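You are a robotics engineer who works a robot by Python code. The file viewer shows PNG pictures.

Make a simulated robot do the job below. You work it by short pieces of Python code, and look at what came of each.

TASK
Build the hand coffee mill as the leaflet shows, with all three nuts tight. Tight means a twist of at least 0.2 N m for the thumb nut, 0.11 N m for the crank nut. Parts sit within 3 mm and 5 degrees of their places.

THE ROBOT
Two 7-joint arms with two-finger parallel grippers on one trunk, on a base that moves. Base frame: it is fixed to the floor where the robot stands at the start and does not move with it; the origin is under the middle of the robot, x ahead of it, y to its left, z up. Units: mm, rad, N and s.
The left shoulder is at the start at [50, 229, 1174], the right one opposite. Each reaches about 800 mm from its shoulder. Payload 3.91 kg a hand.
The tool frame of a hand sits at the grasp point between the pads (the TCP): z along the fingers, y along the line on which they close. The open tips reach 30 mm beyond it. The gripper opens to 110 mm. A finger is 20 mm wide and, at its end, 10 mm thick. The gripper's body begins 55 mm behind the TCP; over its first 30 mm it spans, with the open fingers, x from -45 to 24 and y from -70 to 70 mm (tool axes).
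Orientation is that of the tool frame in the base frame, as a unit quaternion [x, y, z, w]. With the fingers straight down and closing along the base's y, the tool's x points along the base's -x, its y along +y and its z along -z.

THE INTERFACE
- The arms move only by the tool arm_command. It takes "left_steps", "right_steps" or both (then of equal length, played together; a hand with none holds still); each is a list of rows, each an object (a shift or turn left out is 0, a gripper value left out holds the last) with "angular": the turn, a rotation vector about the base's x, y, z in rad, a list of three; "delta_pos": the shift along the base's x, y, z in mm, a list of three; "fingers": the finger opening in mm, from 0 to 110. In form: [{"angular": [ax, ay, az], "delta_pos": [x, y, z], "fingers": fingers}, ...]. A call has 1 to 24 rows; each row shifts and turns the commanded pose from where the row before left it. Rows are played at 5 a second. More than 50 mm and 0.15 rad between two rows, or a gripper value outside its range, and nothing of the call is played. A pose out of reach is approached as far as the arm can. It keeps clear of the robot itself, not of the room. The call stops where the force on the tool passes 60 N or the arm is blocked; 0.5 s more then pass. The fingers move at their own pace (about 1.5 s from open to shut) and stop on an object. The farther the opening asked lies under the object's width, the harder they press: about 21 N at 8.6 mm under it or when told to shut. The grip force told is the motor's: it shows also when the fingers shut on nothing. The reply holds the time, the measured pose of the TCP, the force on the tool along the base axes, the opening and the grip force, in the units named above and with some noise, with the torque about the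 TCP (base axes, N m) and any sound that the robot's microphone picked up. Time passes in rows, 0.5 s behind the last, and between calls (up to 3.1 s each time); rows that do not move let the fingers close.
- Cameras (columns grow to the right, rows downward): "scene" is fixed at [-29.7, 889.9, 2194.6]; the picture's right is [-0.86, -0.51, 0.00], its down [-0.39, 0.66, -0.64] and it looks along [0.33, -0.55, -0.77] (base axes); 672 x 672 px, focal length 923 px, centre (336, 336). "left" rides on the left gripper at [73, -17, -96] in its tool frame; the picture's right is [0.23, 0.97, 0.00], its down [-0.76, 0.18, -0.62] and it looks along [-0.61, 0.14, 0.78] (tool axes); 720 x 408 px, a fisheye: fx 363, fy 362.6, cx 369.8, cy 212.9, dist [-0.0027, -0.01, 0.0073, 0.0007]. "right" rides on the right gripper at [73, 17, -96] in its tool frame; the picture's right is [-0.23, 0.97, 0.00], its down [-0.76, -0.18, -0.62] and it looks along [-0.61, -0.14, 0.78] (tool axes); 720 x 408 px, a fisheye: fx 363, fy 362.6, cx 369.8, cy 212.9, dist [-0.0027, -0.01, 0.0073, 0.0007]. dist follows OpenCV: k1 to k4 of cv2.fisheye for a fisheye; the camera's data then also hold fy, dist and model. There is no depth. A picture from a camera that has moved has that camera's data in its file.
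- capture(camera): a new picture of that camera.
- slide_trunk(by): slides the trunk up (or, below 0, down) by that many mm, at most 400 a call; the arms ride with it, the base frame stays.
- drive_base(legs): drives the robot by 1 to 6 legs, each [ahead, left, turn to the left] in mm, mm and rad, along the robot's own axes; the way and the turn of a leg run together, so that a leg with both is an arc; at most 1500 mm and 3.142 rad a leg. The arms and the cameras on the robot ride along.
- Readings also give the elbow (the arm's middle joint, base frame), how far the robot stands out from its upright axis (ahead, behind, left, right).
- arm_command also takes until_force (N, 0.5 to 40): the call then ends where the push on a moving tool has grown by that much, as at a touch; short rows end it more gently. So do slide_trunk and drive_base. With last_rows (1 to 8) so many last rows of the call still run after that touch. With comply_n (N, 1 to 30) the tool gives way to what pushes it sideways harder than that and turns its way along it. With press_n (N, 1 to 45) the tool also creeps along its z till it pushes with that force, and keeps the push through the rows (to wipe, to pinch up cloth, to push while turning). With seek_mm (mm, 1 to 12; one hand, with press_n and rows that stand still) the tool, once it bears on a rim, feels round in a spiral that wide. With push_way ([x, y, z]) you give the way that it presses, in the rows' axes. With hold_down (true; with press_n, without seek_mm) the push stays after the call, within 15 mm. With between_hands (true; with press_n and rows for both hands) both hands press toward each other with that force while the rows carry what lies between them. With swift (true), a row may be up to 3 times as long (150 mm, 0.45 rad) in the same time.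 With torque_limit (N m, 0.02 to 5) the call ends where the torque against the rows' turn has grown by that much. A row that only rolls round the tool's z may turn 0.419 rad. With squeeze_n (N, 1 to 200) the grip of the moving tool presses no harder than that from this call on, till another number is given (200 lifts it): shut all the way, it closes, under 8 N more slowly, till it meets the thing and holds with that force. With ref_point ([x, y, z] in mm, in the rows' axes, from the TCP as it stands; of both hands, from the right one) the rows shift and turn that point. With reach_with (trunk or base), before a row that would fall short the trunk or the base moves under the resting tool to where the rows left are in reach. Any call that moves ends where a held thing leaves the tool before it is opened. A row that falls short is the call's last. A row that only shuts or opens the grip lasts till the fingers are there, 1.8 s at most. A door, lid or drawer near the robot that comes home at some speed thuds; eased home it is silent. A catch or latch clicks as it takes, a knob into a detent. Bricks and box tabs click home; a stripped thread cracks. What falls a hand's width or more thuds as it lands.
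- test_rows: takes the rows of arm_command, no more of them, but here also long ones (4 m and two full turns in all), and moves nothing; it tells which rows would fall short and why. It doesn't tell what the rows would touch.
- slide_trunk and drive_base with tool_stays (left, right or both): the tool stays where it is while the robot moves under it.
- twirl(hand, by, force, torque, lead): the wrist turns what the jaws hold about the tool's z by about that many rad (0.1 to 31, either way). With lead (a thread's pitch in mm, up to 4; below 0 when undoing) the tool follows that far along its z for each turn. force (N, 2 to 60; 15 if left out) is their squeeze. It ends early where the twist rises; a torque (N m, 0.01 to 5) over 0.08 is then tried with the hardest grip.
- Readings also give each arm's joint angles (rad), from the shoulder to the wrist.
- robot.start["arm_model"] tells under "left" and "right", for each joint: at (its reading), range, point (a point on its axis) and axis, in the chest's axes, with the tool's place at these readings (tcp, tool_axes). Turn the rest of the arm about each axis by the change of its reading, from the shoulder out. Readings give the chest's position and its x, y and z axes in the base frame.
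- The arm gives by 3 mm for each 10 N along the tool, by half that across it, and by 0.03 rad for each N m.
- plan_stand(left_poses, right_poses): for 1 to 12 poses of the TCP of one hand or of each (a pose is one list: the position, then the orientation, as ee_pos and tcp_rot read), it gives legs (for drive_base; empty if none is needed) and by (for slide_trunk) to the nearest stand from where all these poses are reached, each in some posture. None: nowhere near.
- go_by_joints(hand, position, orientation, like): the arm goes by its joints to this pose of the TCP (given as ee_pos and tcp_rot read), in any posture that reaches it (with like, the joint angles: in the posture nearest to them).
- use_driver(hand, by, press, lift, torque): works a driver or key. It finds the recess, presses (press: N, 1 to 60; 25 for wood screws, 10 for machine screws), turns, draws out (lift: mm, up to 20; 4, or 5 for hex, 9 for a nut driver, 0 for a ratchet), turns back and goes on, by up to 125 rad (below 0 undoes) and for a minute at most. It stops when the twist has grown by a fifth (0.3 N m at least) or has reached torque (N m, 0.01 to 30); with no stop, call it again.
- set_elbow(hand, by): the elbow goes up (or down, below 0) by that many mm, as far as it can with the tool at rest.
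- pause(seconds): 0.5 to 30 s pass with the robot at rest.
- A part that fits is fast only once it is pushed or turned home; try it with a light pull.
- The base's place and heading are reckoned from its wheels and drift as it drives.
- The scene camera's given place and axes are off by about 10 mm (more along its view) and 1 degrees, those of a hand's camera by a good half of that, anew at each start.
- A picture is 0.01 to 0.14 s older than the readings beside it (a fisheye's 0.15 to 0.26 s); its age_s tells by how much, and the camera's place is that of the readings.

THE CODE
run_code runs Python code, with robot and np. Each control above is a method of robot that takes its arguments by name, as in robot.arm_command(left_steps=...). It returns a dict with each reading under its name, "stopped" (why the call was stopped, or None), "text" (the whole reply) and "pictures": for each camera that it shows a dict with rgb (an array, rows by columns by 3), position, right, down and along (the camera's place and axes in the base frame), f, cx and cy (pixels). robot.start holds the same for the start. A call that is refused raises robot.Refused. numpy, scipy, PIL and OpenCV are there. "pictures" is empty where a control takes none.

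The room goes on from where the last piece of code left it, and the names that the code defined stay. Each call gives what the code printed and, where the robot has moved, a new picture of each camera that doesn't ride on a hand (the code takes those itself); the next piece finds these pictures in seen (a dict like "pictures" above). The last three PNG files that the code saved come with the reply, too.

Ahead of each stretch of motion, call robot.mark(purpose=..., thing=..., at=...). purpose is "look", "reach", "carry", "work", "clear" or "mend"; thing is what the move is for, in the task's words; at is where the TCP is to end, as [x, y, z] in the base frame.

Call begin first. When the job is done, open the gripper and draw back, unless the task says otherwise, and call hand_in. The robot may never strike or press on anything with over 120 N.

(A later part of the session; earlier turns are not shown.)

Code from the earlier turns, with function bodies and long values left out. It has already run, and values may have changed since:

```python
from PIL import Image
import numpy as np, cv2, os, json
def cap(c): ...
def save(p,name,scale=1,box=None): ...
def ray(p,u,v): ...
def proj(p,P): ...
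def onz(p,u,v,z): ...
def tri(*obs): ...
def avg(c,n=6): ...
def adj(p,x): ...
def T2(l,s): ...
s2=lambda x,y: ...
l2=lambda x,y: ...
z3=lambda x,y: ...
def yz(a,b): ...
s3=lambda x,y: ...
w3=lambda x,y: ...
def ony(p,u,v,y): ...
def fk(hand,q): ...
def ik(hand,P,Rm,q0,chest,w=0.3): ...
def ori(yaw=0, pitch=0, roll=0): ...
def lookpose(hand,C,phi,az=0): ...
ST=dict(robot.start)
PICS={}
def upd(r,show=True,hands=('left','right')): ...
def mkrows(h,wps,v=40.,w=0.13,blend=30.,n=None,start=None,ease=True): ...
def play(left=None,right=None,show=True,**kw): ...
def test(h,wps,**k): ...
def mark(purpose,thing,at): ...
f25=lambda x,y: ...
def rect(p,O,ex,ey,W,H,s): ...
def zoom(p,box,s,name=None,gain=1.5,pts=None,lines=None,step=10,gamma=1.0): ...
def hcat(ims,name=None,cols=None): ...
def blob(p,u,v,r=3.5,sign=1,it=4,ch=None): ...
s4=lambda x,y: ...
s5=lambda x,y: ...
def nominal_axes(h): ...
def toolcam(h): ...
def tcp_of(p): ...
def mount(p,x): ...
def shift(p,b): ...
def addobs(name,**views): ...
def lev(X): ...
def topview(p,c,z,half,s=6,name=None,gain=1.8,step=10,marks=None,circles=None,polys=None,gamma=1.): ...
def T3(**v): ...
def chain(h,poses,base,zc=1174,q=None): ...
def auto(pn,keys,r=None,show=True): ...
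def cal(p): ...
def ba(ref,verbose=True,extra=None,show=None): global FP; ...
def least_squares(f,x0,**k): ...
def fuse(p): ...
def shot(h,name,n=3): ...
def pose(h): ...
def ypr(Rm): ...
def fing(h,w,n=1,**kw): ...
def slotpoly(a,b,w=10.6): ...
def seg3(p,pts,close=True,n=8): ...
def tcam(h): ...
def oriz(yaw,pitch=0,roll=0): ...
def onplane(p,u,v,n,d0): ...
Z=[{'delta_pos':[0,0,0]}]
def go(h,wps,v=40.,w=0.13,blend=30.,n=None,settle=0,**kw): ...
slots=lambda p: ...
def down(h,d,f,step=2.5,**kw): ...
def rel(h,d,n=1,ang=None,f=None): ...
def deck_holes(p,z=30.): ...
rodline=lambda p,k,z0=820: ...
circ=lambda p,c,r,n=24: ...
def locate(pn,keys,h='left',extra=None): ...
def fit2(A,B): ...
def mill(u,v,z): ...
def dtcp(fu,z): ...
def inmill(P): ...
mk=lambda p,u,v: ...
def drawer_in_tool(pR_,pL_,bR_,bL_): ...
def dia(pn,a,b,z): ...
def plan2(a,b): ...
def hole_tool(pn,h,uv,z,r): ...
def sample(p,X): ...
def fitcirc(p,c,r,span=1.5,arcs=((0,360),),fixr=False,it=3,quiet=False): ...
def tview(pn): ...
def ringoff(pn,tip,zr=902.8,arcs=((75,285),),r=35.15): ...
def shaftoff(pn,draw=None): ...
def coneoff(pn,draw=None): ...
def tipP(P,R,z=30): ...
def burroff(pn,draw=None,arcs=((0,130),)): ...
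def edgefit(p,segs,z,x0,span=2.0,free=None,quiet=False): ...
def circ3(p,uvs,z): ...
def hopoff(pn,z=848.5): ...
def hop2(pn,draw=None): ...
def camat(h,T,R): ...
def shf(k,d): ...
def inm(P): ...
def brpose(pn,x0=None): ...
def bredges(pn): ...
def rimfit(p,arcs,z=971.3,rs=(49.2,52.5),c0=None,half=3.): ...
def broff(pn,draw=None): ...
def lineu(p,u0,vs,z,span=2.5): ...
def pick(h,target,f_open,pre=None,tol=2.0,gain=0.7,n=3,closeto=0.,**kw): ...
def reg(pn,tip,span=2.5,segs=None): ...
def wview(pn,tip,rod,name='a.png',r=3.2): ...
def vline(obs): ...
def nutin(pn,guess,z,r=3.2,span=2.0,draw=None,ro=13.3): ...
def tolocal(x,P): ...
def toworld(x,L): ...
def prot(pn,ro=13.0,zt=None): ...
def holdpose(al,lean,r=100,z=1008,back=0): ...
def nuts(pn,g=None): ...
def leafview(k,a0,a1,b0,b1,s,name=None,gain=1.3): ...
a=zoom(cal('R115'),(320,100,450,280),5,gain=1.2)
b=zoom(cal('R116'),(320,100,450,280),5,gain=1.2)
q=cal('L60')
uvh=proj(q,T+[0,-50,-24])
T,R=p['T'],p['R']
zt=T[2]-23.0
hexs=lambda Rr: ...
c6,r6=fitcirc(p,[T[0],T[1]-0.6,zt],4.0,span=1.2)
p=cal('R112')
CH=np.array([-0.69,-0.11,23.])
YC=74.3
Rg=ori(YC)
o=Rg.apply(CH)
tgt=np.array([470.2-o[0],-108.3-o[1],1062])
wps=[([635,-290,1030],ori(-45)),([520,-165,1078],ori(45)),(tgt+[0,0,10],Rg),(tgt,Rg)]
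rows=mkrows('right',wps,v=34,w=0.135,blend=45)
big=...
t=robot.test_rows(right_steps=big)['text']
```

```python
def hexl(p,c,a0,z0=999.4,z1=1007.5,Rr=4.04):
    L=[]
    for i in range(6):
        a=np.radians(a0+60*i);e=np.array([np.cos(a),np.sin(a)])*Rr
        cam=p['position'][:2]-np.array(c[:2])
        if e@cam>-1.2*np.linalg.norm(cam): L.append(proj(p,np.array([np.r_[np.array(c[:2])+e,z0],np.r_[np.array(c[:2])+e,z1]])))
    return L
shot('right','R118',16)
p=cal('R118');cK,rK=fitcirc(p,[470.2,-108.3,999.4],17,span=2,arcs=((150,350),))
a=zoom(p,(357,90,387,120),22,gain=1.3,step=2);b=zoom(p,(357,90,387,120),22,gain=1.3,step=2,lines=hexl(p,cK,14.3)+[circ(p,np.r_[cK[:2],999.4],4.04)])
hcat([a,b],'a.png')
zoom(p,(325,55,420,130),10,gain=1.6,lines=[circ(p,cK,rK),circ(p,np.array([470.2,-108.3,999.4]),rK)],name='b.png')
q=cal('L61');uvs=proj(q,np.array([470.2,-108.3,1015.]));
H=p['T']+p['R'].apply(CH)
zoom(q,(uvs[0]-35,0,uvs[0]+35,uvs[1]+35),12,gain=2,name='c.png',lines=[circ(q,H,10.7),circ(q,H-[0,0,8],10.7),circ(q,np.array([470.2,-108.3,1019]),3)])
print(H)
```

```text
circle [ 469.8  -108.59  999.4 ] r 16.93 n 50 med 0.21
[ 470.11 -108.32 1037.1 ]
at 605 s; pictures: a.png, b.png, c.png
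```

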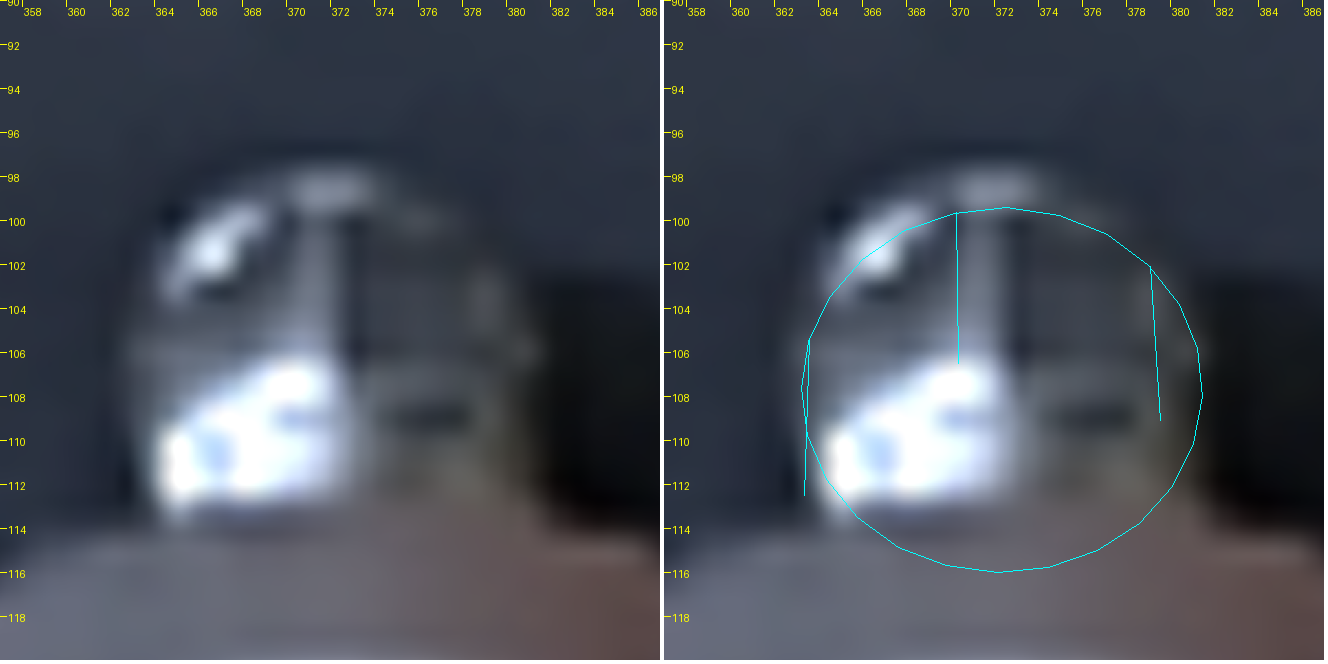

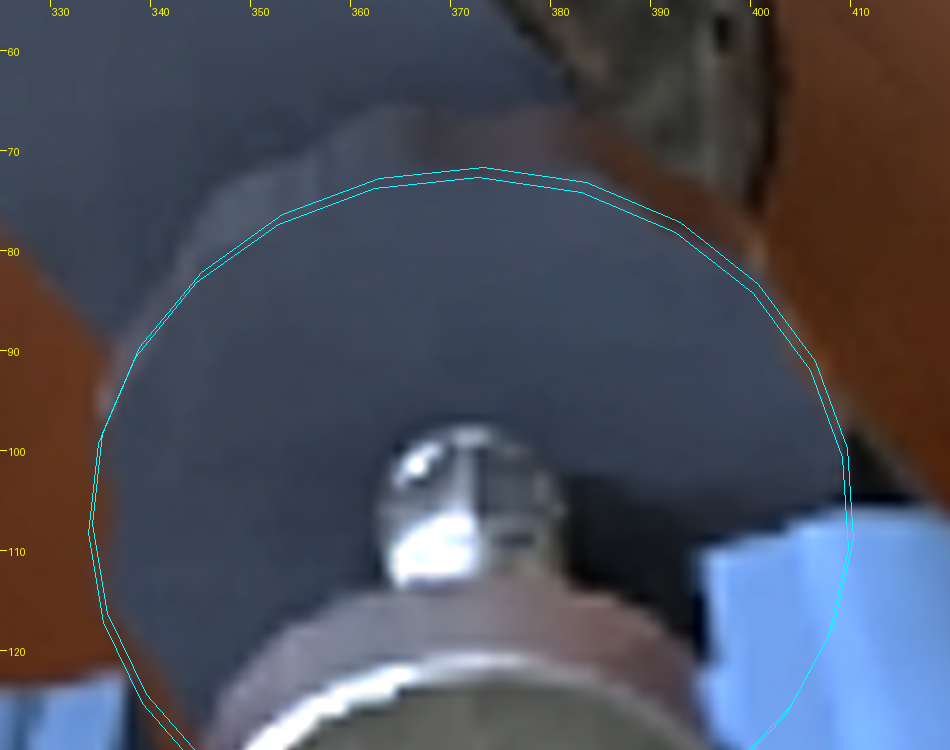

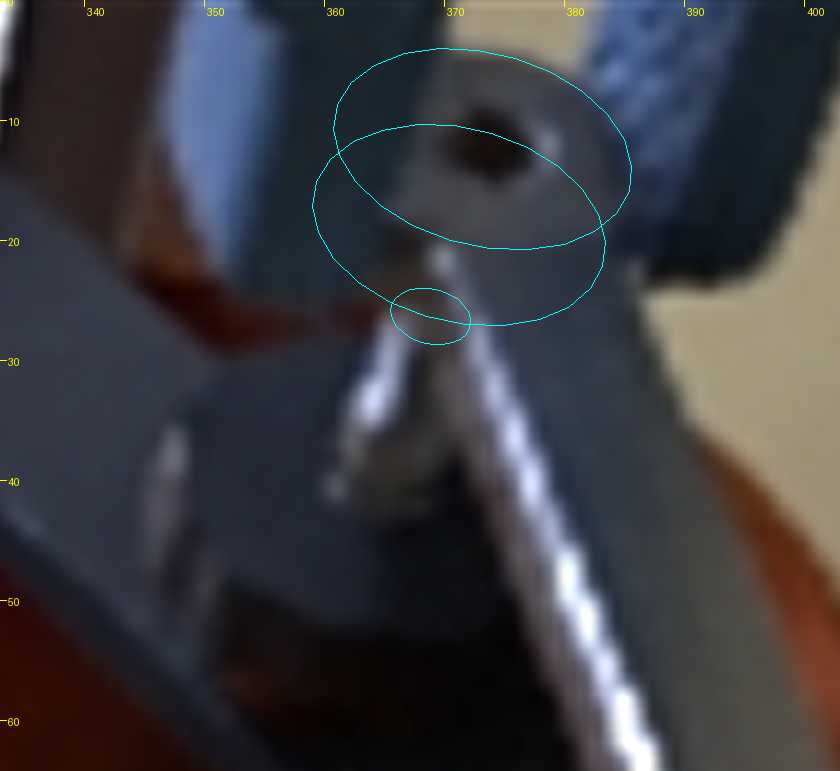

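```python
r=play(right=rel('right',[-0.3,-0.3,-7],2,ang=[0,0,np.radians(-2.8)])+Z,show=False)
shot('right','R119',4);p=cal('R119');print(p['T'],'hole',p['T']+p['R'].apply(CH))
r=down('right',25,2.5,step=2.0)
shot('right','R120',8);p=cal('R120');print(p['T'],'hole',p['T']+p['R'].apply(CH))
a=zoom(cal('R119'),(325,70,420,190),6,gain=1.6);b=zoom(p,(325,70,420,190),6,gain=1.6);hcat([a,b],'a.png')
```

```text
[ 470.69 -107.31 1054.61] hole [ 470.95 -106.66 1031.61]
t 608.8 stopped: stopped in row 13 (right hand): the force on the tool changed by as much as was asked; the commanded pose now lies on the row's line, as far along as the tool got
  right [ 469.  -109.  1029.7] ypr [71.4  0.   0.2] F [0.0, 0.0, 0.7] M [-0.07, -0.02, -0.02] w 19.3 g 21.3
     elbow [350.9, -380.2, 1188.2] q [ 1.65  0.87 -1.47  2.28  1.72 -1.66 -0.03]
  * right joints allow a turn about the tool's z of : [2.967, -2.967]
  * stopped in row 13 (right hand) : the force on the tool changed by as much as was asked; the commanded pose now lies on the row's line, as far along as the tool got
  base [175.2, 115.0, -0.191] chest [177.0, 112.4, 1172.7] out [555.0, 295.0, 449.0, 515.0]
[ 469.87 -108.44 1029.89] hole [ 470.12 -107.78 1006.89]
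at 609 s; pictures: scene, a.png
```

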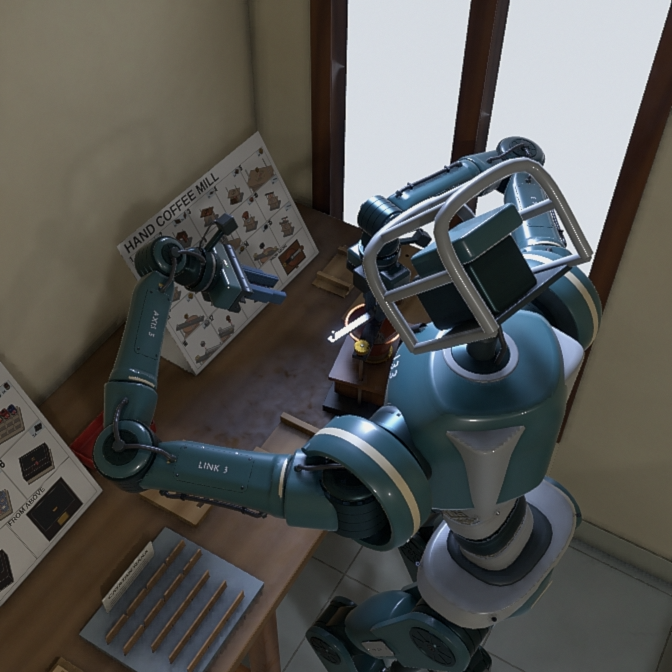

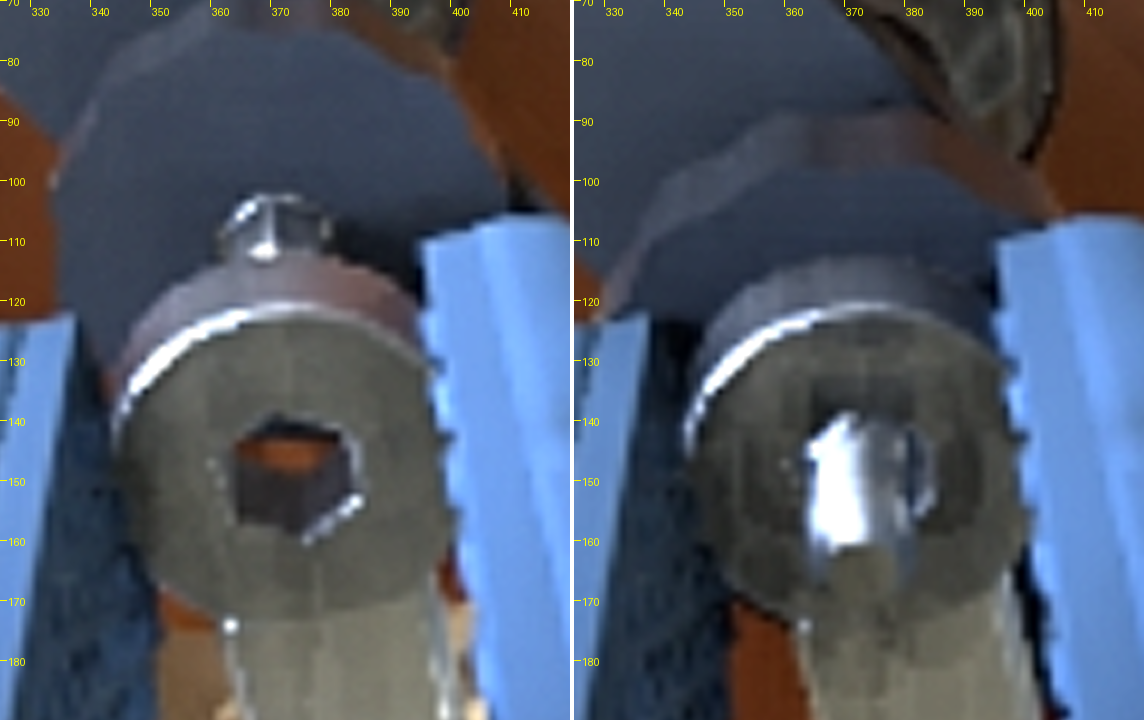

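```python
mark('work','crank',[469.9,-108.4,1029.8])
r=play(right=Z*4,press_n=7.)
shot('right','R121',8);shot('left','L62',8);p=cal('R121');H=p['T']+p['R'].apply(CH);print(p['T'],'hole',H)
a=zoom(p,(320,70,425,200),7,gain=1.8,lines=[circ(p,np.r_[H[:2],999.4],17),circ(p,np.r_[H[:2],1019],2.5)])
q=cal('L62');e=np.array([np.cos(np.radians(71.4)),np.sin(np.radians(71.4)),0])
b=zoom(q,(330,0,430,130),7,gain=2,lines=[seg3(q,[H,H+e*100],close=False),circ(q,H+e*100,2.5)])
hcat([a,b],'a.png')
```

```text
t 609.7 stopped: None
  right [ 469.1 -108.7 1029.6] ypr [71.4  0.2  0.1] F [0.3, 0.7, 5.8] M [-0.09, 0.06, -0.04] w 19.3 g 20.9
     elbow [348.7, -382.4, 1190.9] q [ 1.65  0.87 -1.47  2.28  1.71 -1.66 -0.02]
  * left_mean force : [-0.16, 0.39, 0.03]
  * right_mean force : [0.04, -0.33, 4.02]
  * right joints allow a turn about the tool's z of : [2.967, -2.967]
  base [175.2, 115.0, -0.191] chest [176.7, 112.5, 1172.8] out [555.0, 295.0, 449.0, 514.0]
[ 469.47 -108.78 1030.48] hole [ 469.73 -108.2  1007.47]
at 610 s; pictures: scene, a.png
```

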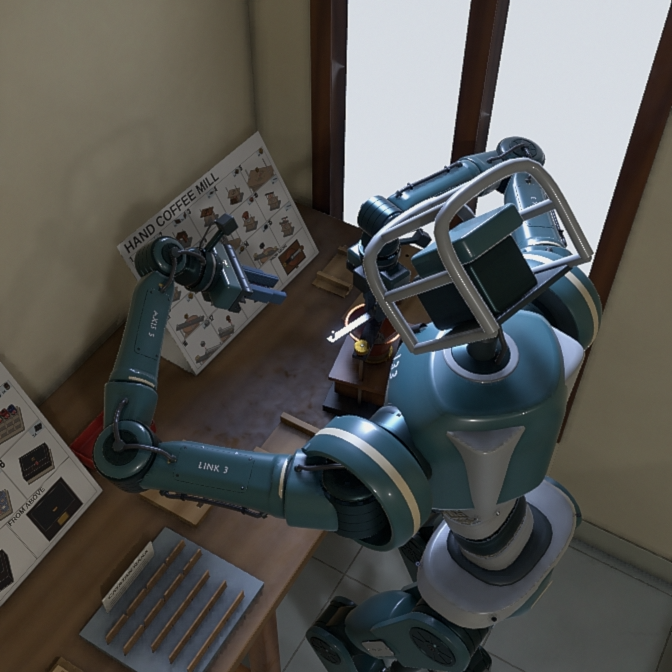

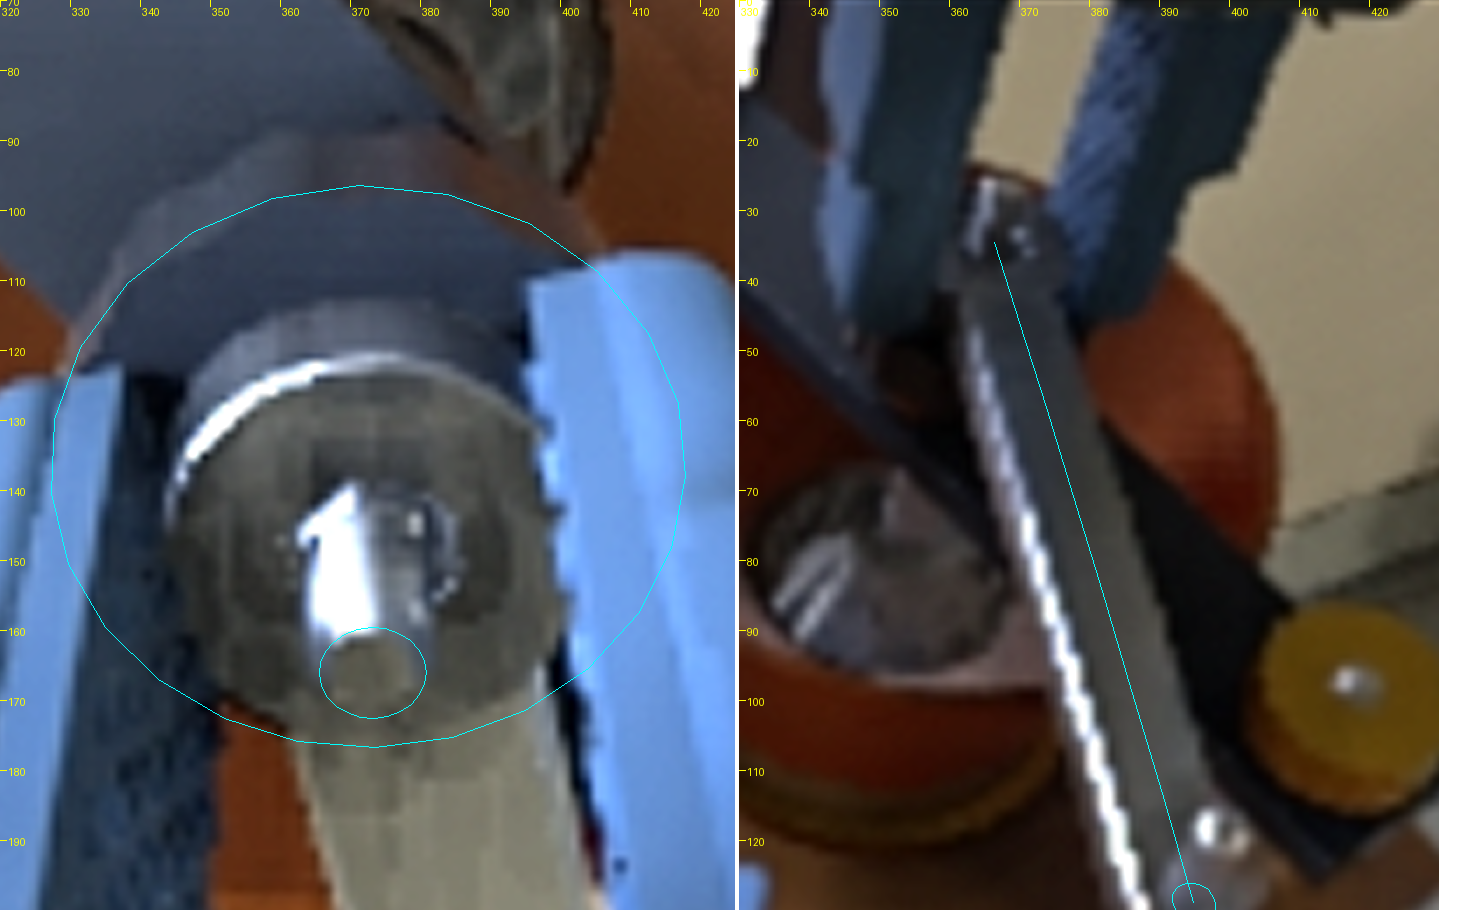

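```python
CN=np.array([477.5,-369.5,830]);KN=np.array([523,-316,848.])
ims=[]
for k in ['R108','R113','R114','R116','L59']:
    q=cal(k);g=proj(q,CN-[0,0,5]);print(k,g,q['position'].round(0))
    ims.append(zoom(q,(g[0]-25,g[1]-25,g[0]+25,g[1]+25),8,gain=1.6,pts=[proj(q,CN)]))
hcat(ims,'a.png',cols=3)
ims=[]
for k in ['R108','R113','R114','R116','L59']:
    q=cal(k);g=proj(q,KN-[0,0,12]);print(k,g)
    ims.append(zoom(q,(g[0]-45,g[1]-45,g[0]+45,g[1]+45),5,gain=2,pts=[proj(q,KN)]))
hcat(ims,'b.png',cols=3)
```

```text
R108 [105.02  89.3 ] [ 408. -107. 1114.]
R113 [155.08 260.16] [ 658. -244.  975.]
R114 [139.81 297.13] [ 659. -241.  943.]
R116 [163.72 249.37] [ 659. -241.  989.]
L59 [257.35   8.15] [ 634.   66. 1250.]
R108 [152.72 127.43]
R113 [153.88 196.43]
R114 [130.43 239.29]
R116 [165.7  186.19]
L59 [242.47  33.26]
at 610 s; pictures: a.png, b.png
```

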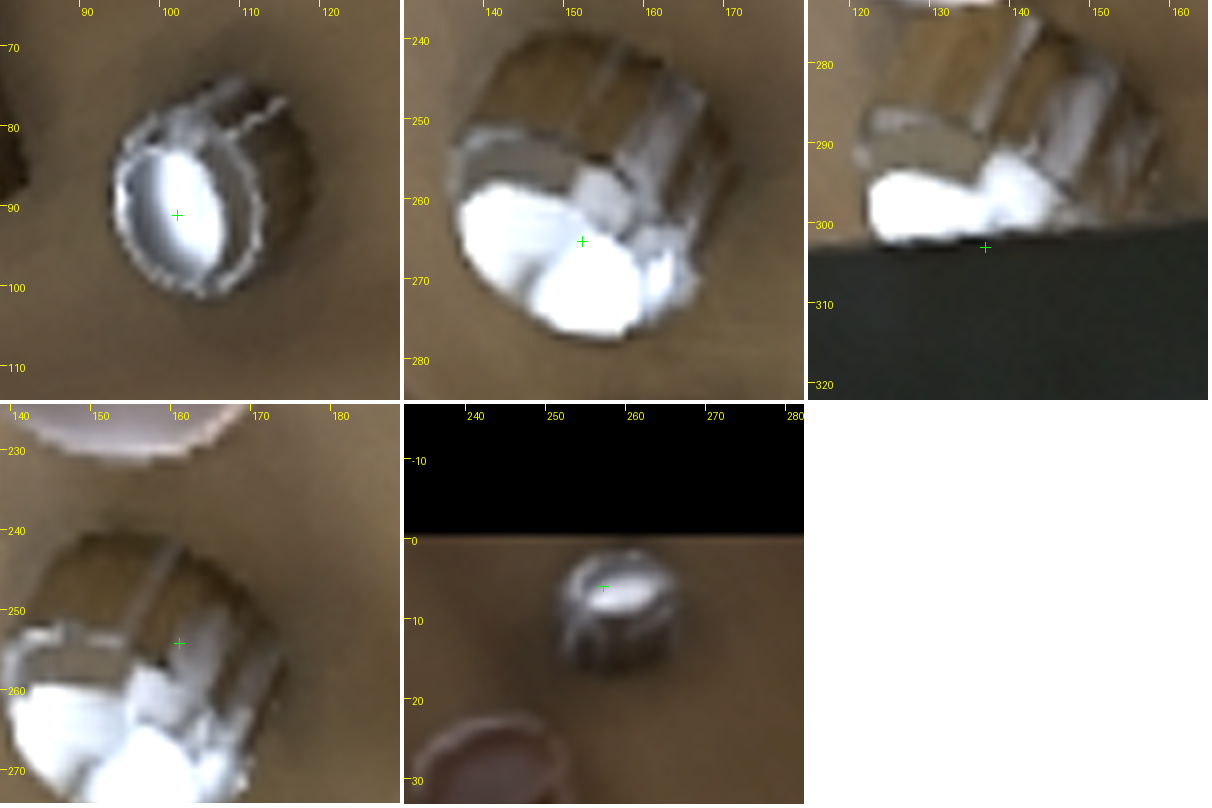

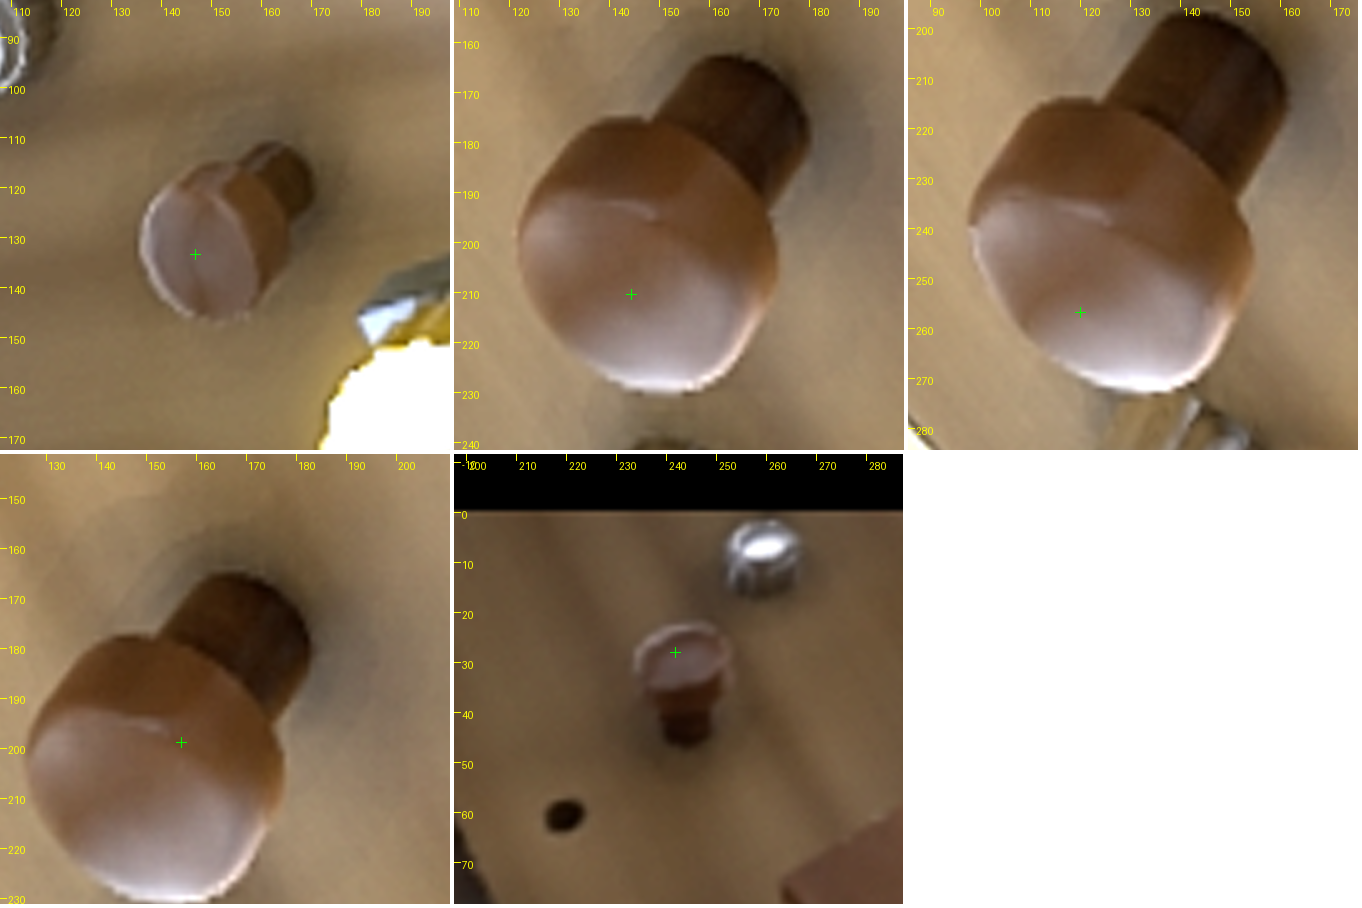

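```python
mark('clear','crank',[469.5,-108.7,1075])
r=play(right=[{'delta_pos':[0,0,1.5]},{'fingers':32.}],show=False)
mark('reach','cap nut',[477.5,-369.5,850])
T0,R0=pose('right')
rr=mkrows('right',[(T0+[0,0,48],R0,32),([476,-300,1070],ori(20),36),([477.5,-369.5,960],ori(10),36),([477.5,-369.5,888],ori(10),36)],v=36,w=0.13,blend=40)
PL,RLh=holdpose(100.9-71.4,55,r=100,z=1008,back=38);print(PL,ypr(RLh))
ll=mkrows('left',[(PL+[0,0,8],RLh,24)],n=len(rr)-4);ll=[{'delta_pos':[0,0,0]}]*4+ll
print(len(rr),len(ll))
t=robot.test_rows(right_steps=rr,left_steps=ll)['text'];print(t)
if 'every row' in t:
    r=play(right=rr+Z*2,left=ll+Z*2)
    shot('right','R122',8);shot('left','L63',8)
    hcat([Image.fromarray(PICS['R122']['rgb']),Image.fromarray(PICS['L63']['rgb'])],'a.png')
    p=cal('R122');g=proj(p,CN);zoom(p,(g[0]-45,g[1]-45,g[0]+45,g[1]+45),9,gain=1.3,name='b.png',pts=[g])
    zoom(cal('L63'),(290,0,460,200),5,gain=2,name='c.png')
```

```text
[ 518.4    33.51 1043.56] [71.4 55.   0. ]
15 15
every row is in reach
t 613.9 stopped: None
  left [ 517.9   33.  1050.7] ypr [71.5 54.8 -0.2] F [-0.7, 0.1, 0.6] M [0.01, 0.0, 0.0] w 23.7 g 0.1
     elbow [535.8, 480.6, 1127.1] q [ 1.35  0.76 -1.38  2.12 -1.28  0.81 -0.5 ]
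  right [ 479.5 -368.3  887.5] ypr [ 9.8 -0.2 -0.1] F [0.2, 0.2, -0.3] M [-0.01, 0.0, -0.04] w 36.2 g 0.1
     elbow [195.5, -428.7, 1157.9] q [ 1.36  1.39 -1.65  1.85  1.45 -1.3   0.12]
  * left_mean force : [-0.07, -0.09, 0.27]
  * right_mean force : [0.09, 0.1, -0.34]
  * left joints allow a turn about the tool's z of : [2.443, -5.236]
  * right joints allow a turn about the tool's z of : [2.793, -2.967]
  base [175.2, 115.0, -0.191] chest [176.5, 113.1, 1174.9] out [437.0, 295.0, 491.0, 590.0]
at 614 s; pictures: scene, a.png, b.png, c.png
```

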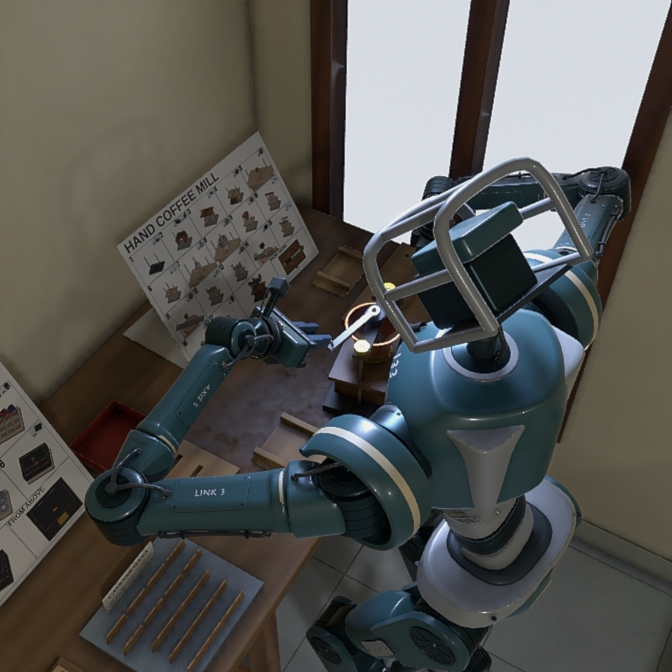

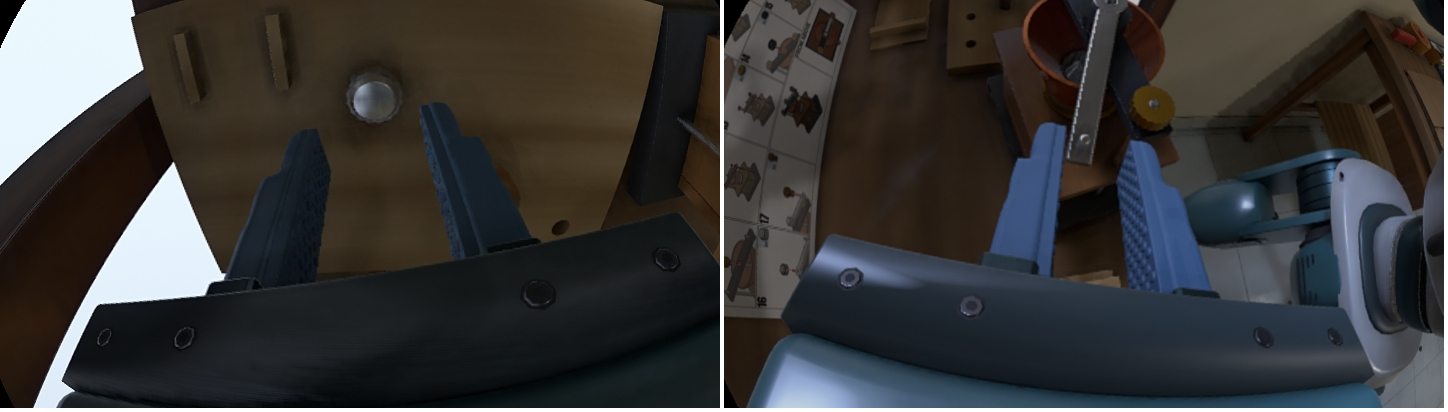

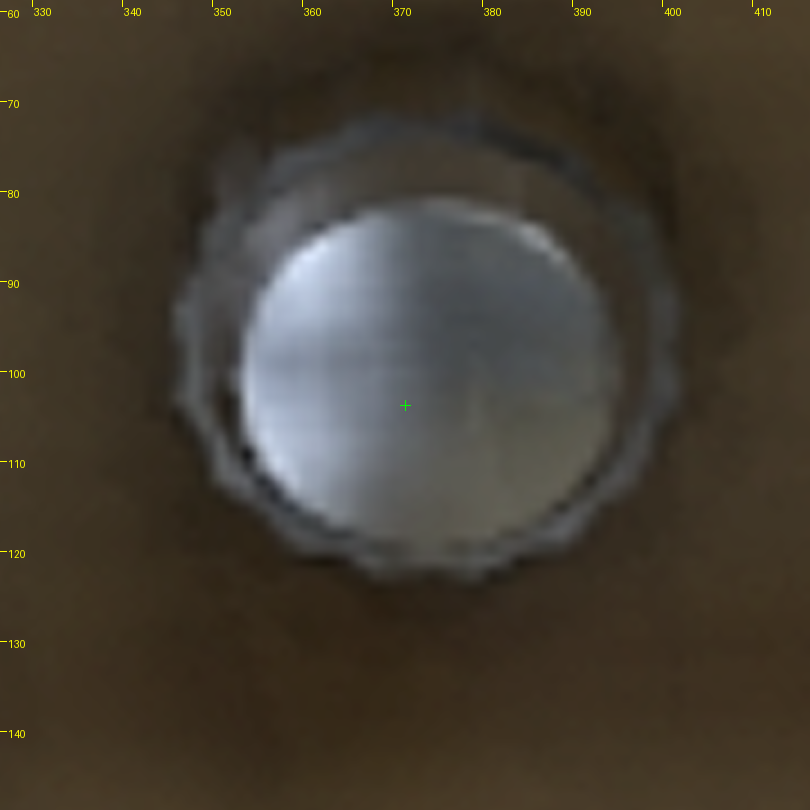

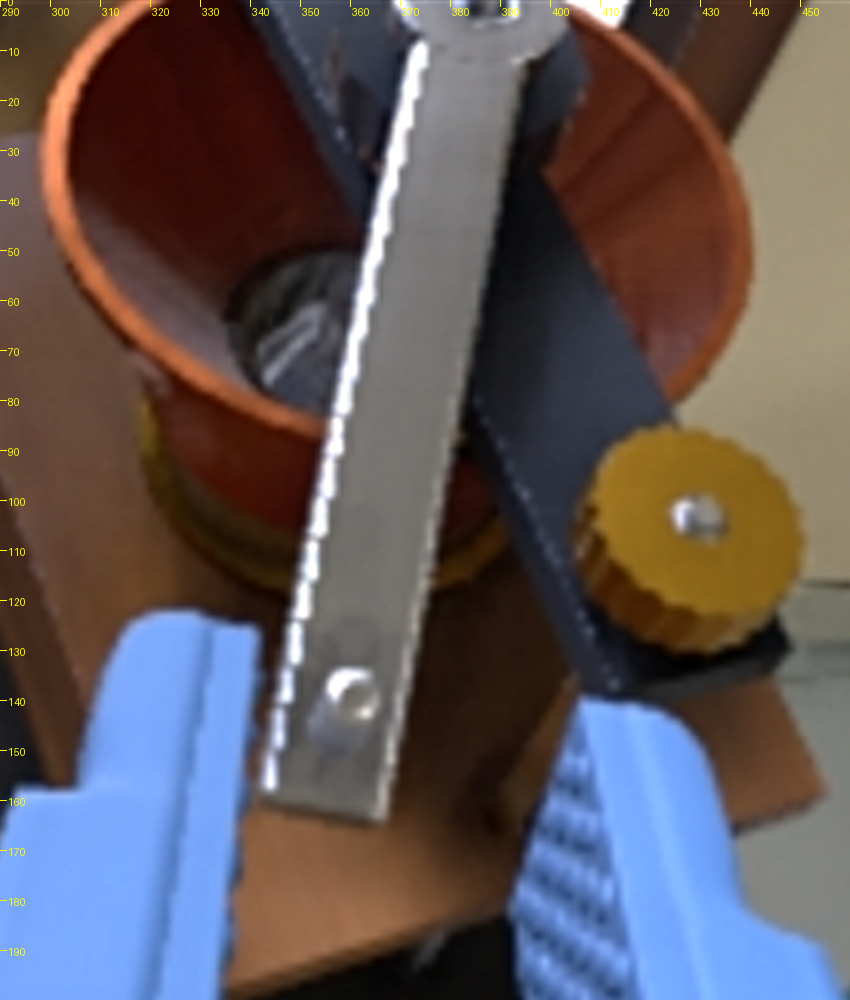

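```python
print(T3(R122=(374.3,100.3),R113=(149.8,267.3)),T3(R122=(374.3,100.3),R108=(101.2,91.5)),T3(R122=(374.3,100.3),L59=(259.3,6.5)))
p=cal('R122');print(p['T'])
cb,rb=fitcirc(p,[474.8,-368.6,828],12,span=1.5)
ct,rt=fitcirc(p,[475,-368.6,833],9,span=1.2)
ims=[]
for k in ['R122','R113','R108']:
    q=cal(k);g=proj(q,cb);ims.append(zoom(q,(g[0]-32,g[1]-36,g[0]+32,g[1]+32),9,gain=1.6,lines=[circ(q,cb,rb),circ(q,np.r_[cb[:2],816.7],rb),circ(q,np.r_[cb[:2],833],rt)]))
hcat(ims,'a.png')
q=cal('L63');print(q['T'],ypr(q['R']))
for z in (1007,1004):
    a=onz(q,342.3,159.5,z);b=onz(q,367,164.3,z);m=(np.array(a)+b)/2;d=m[:2]-[470,-108.3]
    print(z,a,b,np.linalg.norm(a-b),'r',np.linalg.norm(d),'az',np.degrees(np.arctan2(d[1],d[0])))
print('left nut',onz(q,430.5,103.2,994.6))
print('pin top',T3(L63=(360.3,138.8),L62=(398.8,118.7)))
```

```text
(array([ 475.7, -368.7,  831.6]), [0.7, 0.7]) (array([ 476. , -368.3,  832.4]), [0.9, 0.9]) (array([ 475.4, -367.7,  829.7]), [0.8, 0.8])
[ 480.18 -369.34  887.57]
circle [ 475.39 -368.27  828.  ] r 12.19 n 90 med 0.12
circle [ 474.94 -368.21  833.  ] r 8.90 n 90 med 0.07
[ 517.77   33.05 1050.18] [71.42 54.81 -0.17]
1007 [ 515.6     0.71 1007.  ] [ 504.4     4.47 1007.  ] 11.819290991291782 r 117.88528420917127 az 70.16561792797282
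1004 [ 515.     -0.51 1004.  ] [ 503.58    3.32 1004.  ] 12.048670120508826 r 116.52860913748358 az 70.29660825263161
left nut [456.31 -34.33 994.6 ]
pin top (array([ 506.8,   -7.8, 1024. ]), [6.4, 6.4])
at 614 s; pictures: a.png
```

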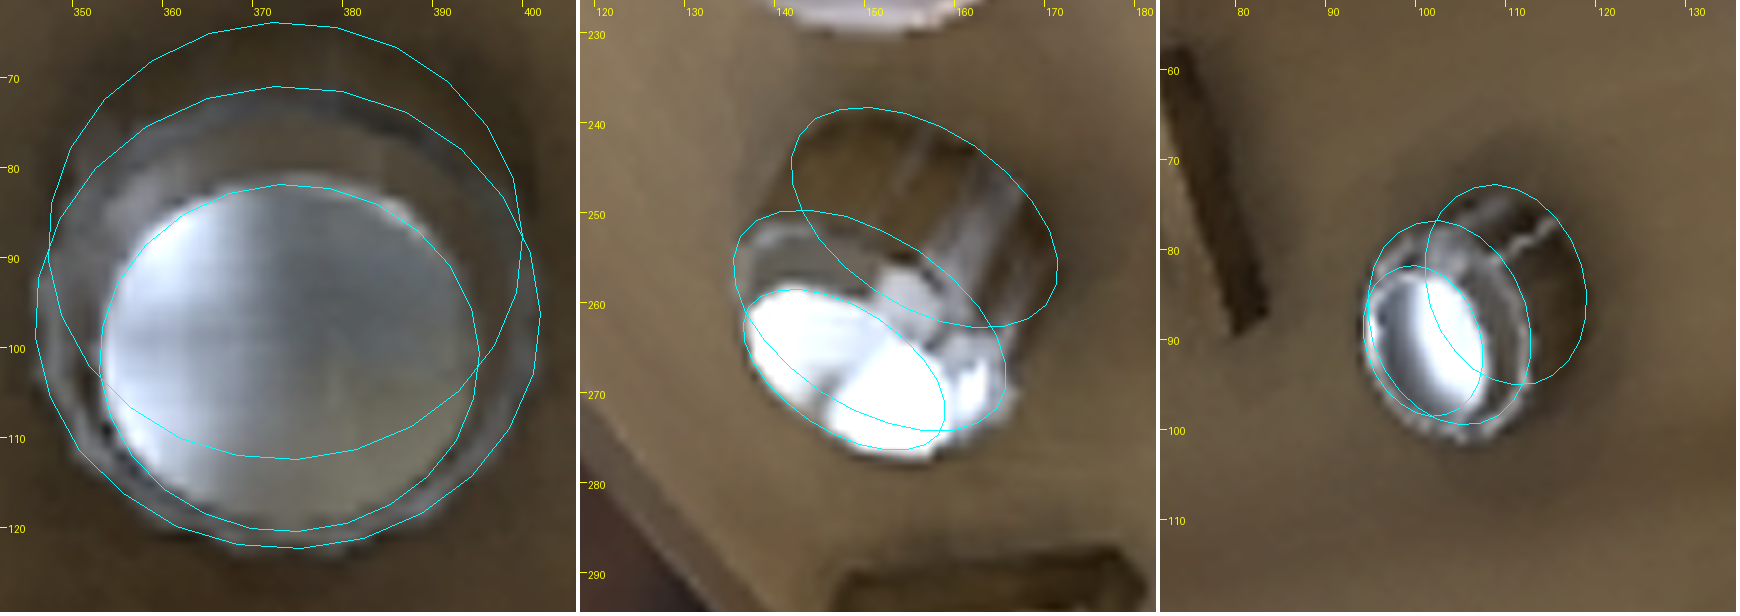

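```python
az=70.3;e=np.array([np.cos(np.radians(az)),np.sin(np.radians(az))]);RLh=ori(az,-55)
PL=tipP(np.r_[np.array([470,-108.3])+e*109,1006],RLh,24);print(PL)
ll=mkrows('left',[(PL,RLh,22)],n=5)
d=np.array([-2.6,1.1,-31.])
rr=rel('right',d*[0.9,0.9,0.75],3)+rel('right',d*[0.1,0.1,0.25],2)
r=play(right=rr+Z*2,left=ll+Z*2)
shot('right','R123',6);shot('left','L64',6)
p=cal('R123');cb,rb=fitcirc(p,[475.4,-368.3,828],12.1,span=1.5);print(p['T'],'nut-TCP',cb-p['T'])
a=zoom(p,(300,70,450,200),5,gain=1.8,lines=[circ(p,cb,rb)]);b=zoom(cal('L64'),(300,70,450,200),5,gain=1.8);hcat([a,b],'a.png')
```

```text
[ 513.37   12.83 1019.77]
t 615.4 stopped: None
  left [ 513.4   14.5 1021.9] ypr [70.7 55.2  0.5] F [0.2, 0.2, -0.3] M [0.01, -0.01, 0.0] w 21.6 g 0.1
     elbow [544.2, 459.4, 1110.2] q [ 1.3   0.69 -1.42  2.08 -1.34  0.76 -0.52]
  right [ 476.3 -369.1  857.7] ypr [ 9.8 -0.3 -0.1] F [0.8, -0.1, 0.3] M [-0.04, 0.0, 0.01] w 36.2 g 0.1
     elbow [197.6, -431.5, 1151.2] q [ 1.3   1.37 -1.67  1.83  1.42 -1.22  0.12]
  * left_mean force : [-0.06, -0.34, 0.18]
  * right_mean force : [0.01, -0.1, 0.0]
  * left joints allow a turn about the tool's z of : [2.443, -5.411]
  * right joints allow a turn about the tool's z of : [2.793, -3.142]
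  base [175.2, 115.0, -0.191] chest [176.4, 113.1, 1174.8] out [434.0, 295.0, 472.0, 589.0]
circle [ 475.86 -368.63  828.  ] r 12.33 n 90 med 0.14
[ 477.07 -369.21  857.82] nut-TCP [ -1.21   0.58 -29.82]
at 615 s; pictures: scene, a.png
```

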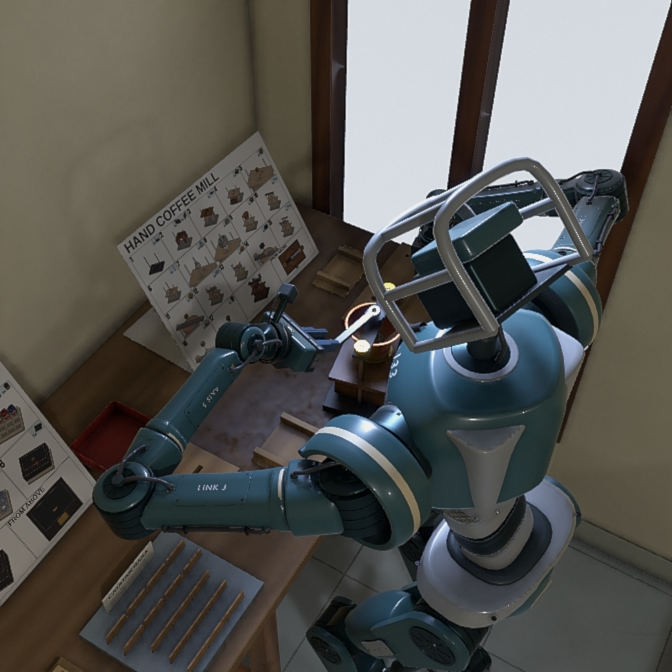

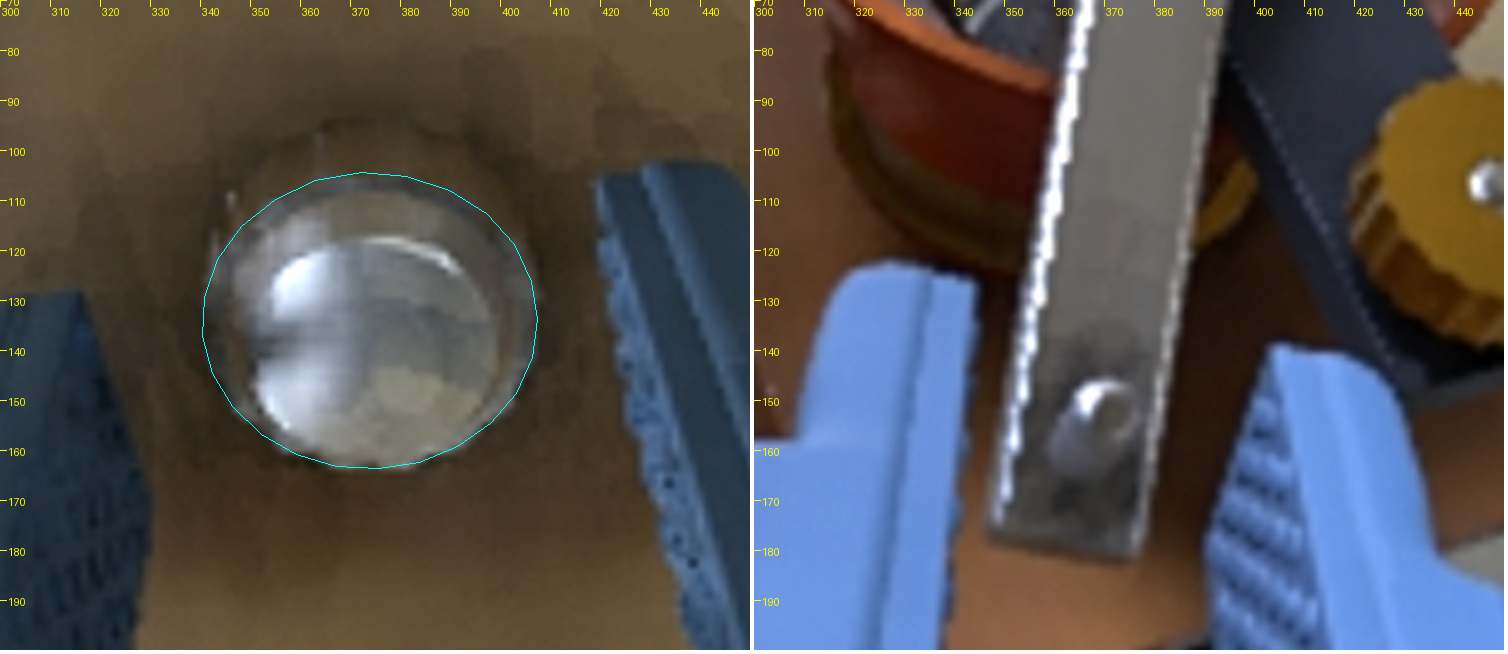

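```python
ll=rel('left',[-0.3,-1.9,-3],3,f=15)+Z
rr=rel('right',[-0.9,0.5,-7.3],3)+Z
r=play(right=rr,left=ll,show=False)
shot('right','R124',4);p=cal('R124');cb,rb=fitcirc(p,[475.8,-368.6,828],12.2,span=1.5);print(p['T'],'nut-TCP',cb-p['T'])
d=np.clip((cb-p['T'])*[1,1,0],-1.5,1.5)*0.7
rows=([{'delta_pos':list(d)}] if np.linalg.norm(d)>0.45 else [])+[{'fingers':0.}]+Z
r=play(right=rows)
shot('right','R125',6);shot('left','L65',6)
p=cal('R125');cb,rb=fitcirc(p,[475.8,-368.6,828],12.2,span=1.5,arcs=((-50,70),(130,250)));print(p['T'],'in tool',p['R'].inv().apply(cb-p['T']))
a=zoom(p,(300,70,450,200),5,gain=1.8,lines=[circ(p,cb,rb)]);b=zoom(cal('L65'),(300,90,450,220),5,gain=1.8);hcat([a,b],'a.png');print(PICS['L65']['T'],ST['left_contact_force'],ST['left_grip_width'])
```

```text
circle [ 475.09 -368.29  828.  ] r 11.36 n 90 med 0.17
[ 474.68 -369.72  849.22] nut-TCP [  0.41   1.43 -21.22]
t 617.4 stopped: None
  right [ 475.6 -367.6  848.6] ypr [ 9.8 -0.2 -0.1] F [0.2, 0.1, -0.1] M [-0.03, 0.02, 0.01] w 23.5 g 21.2
     elbow [204.3, -431.5, 1149.3] q [ 1.28  1.37 -1.68  1.82  1.41 -1.2   0.13]
  * left_mean force : [0.36, 0.31, -0.12]
  * right_mean force : [-0.05, -0.27, 0.05]
  * right joints allow a turn about the tool's z of : [2.793, -3.142]
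  base [175.2, 115.0, -0.191] chest [176.5, 113.1, 1174.8] out [432.0, 295.0, 469.0, 589.0]
circle [ 476.2  -368.78  828.  ] r 11.95 n 60 med 0.22
[ 476.19 -367.71  848.83] in tool [ 0.26 -1.03 20.83]
[ 514.19   10.43 1017.08] [-0.5, 0.2, 0.1] 14.6
at 617 s; pictures: scene, a.png
```

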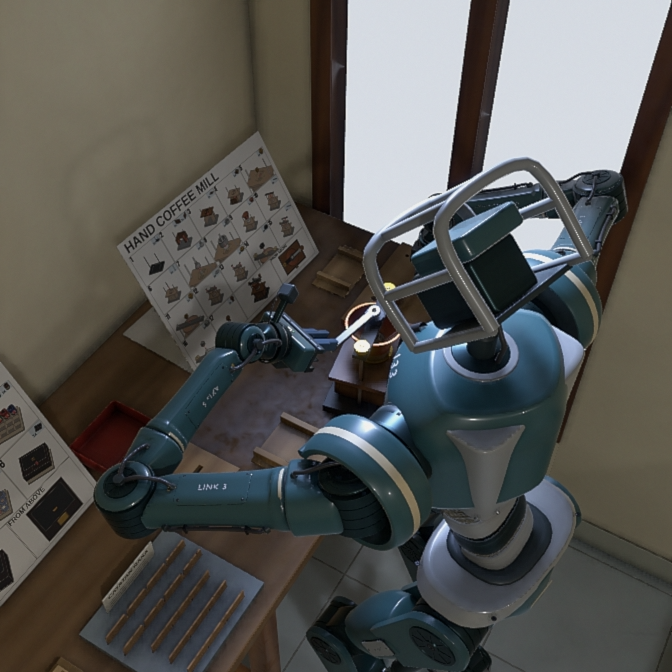

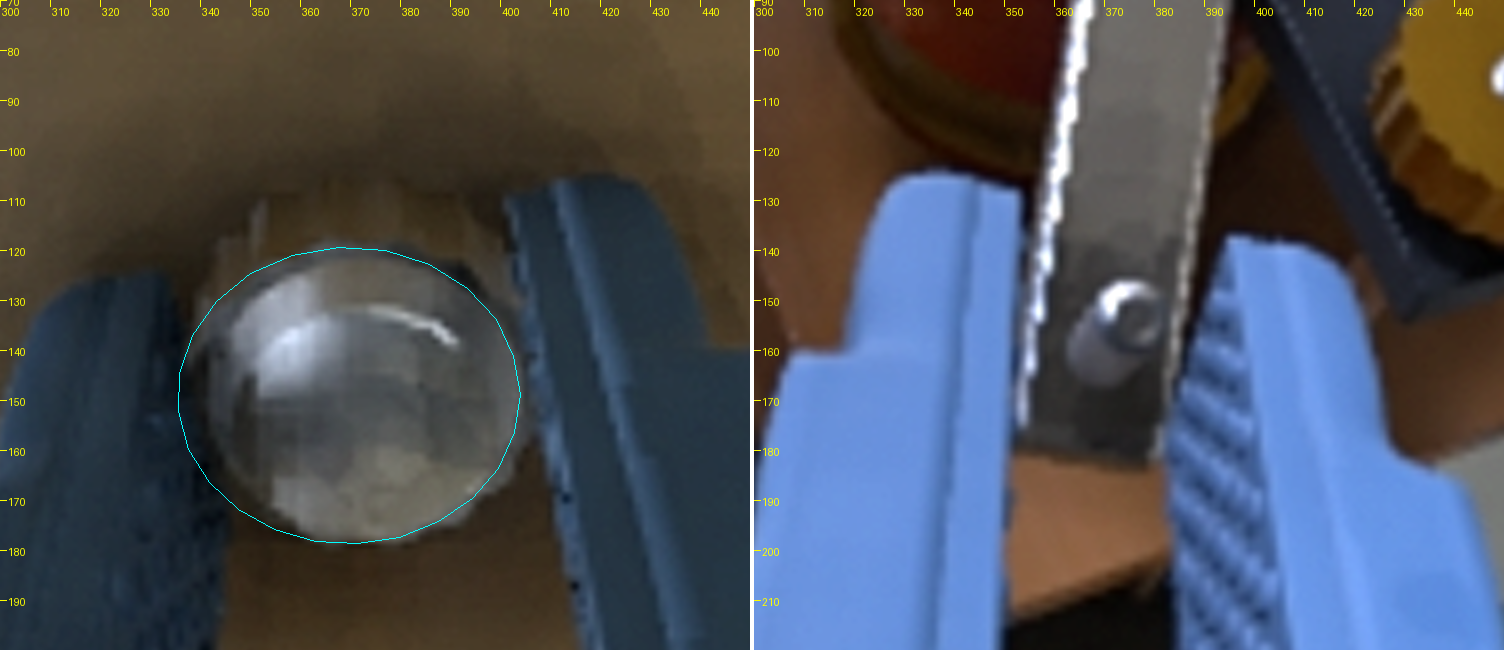

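```python
mark('carry','cap nut',[470.2,-108.3,1045])
T0,R0=pose('right')
rr=mkrows('right',[([476,-362,1000],ori(10)),([472,-250,1082],ori(10)),([470.3,-108.3,1082],ori(10)),([470.3,-108.3,1073],ori(10))],v=34,w=0.13,blend=45)
t=robot.test_rows(right_steps=rr)['text'];print(len(rr),t)
if 'every row' in t:
    r=play(right=rr+Z*2)
    shot('right','R126',10)
    p=cal('R126');print(p['T'],ypr(p['R']))
    Image.fromarray(p['rgb']).resize((1440,816),Image.LANCZOS).save('a.png')
    zoom(p,(320,50,430,190),8,gain=1.8,name='b.png',lines=[circ(p,np.array([470.2,-108.3,1019]),3),circ(p,np.array([470.2,-108.3,1007.4]),10.7),circ(p,np.array([470.2,-108.3,999.4]),17)])
```

```text
14 every row is in reach
t 620.7 stopped: None
  right [ 467.9 -108.5 1074.8] ypr [10.1  0.1 -0.1] F [-0.8, -0.3, -0.5] M [0.01, 0.04, 0.01] w 23.5 g 21.1
     elbow [347.6, -378.6, 1216.7] q [ 1.77  0.86 -1.44  2.24  1.85 -1.71  1.04]
  * left_mean force : [-0.12, 0.08, -0.53]
  * right_mean force : [0.19, -0.09, -0.34]
  * right joints allow a turn about the tool's z of : [1.92, -4.014]
  base [175.2, 115.0, -0.191] chest [177.4, 112.6, 1173.0] out [426.0, 295.0, 469.0, 513.0]
[ 468.37 -107.97 1075.14] [10.12  0.06 -0.01]
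at 621 s; pictures: scene, a.png, b.png
```

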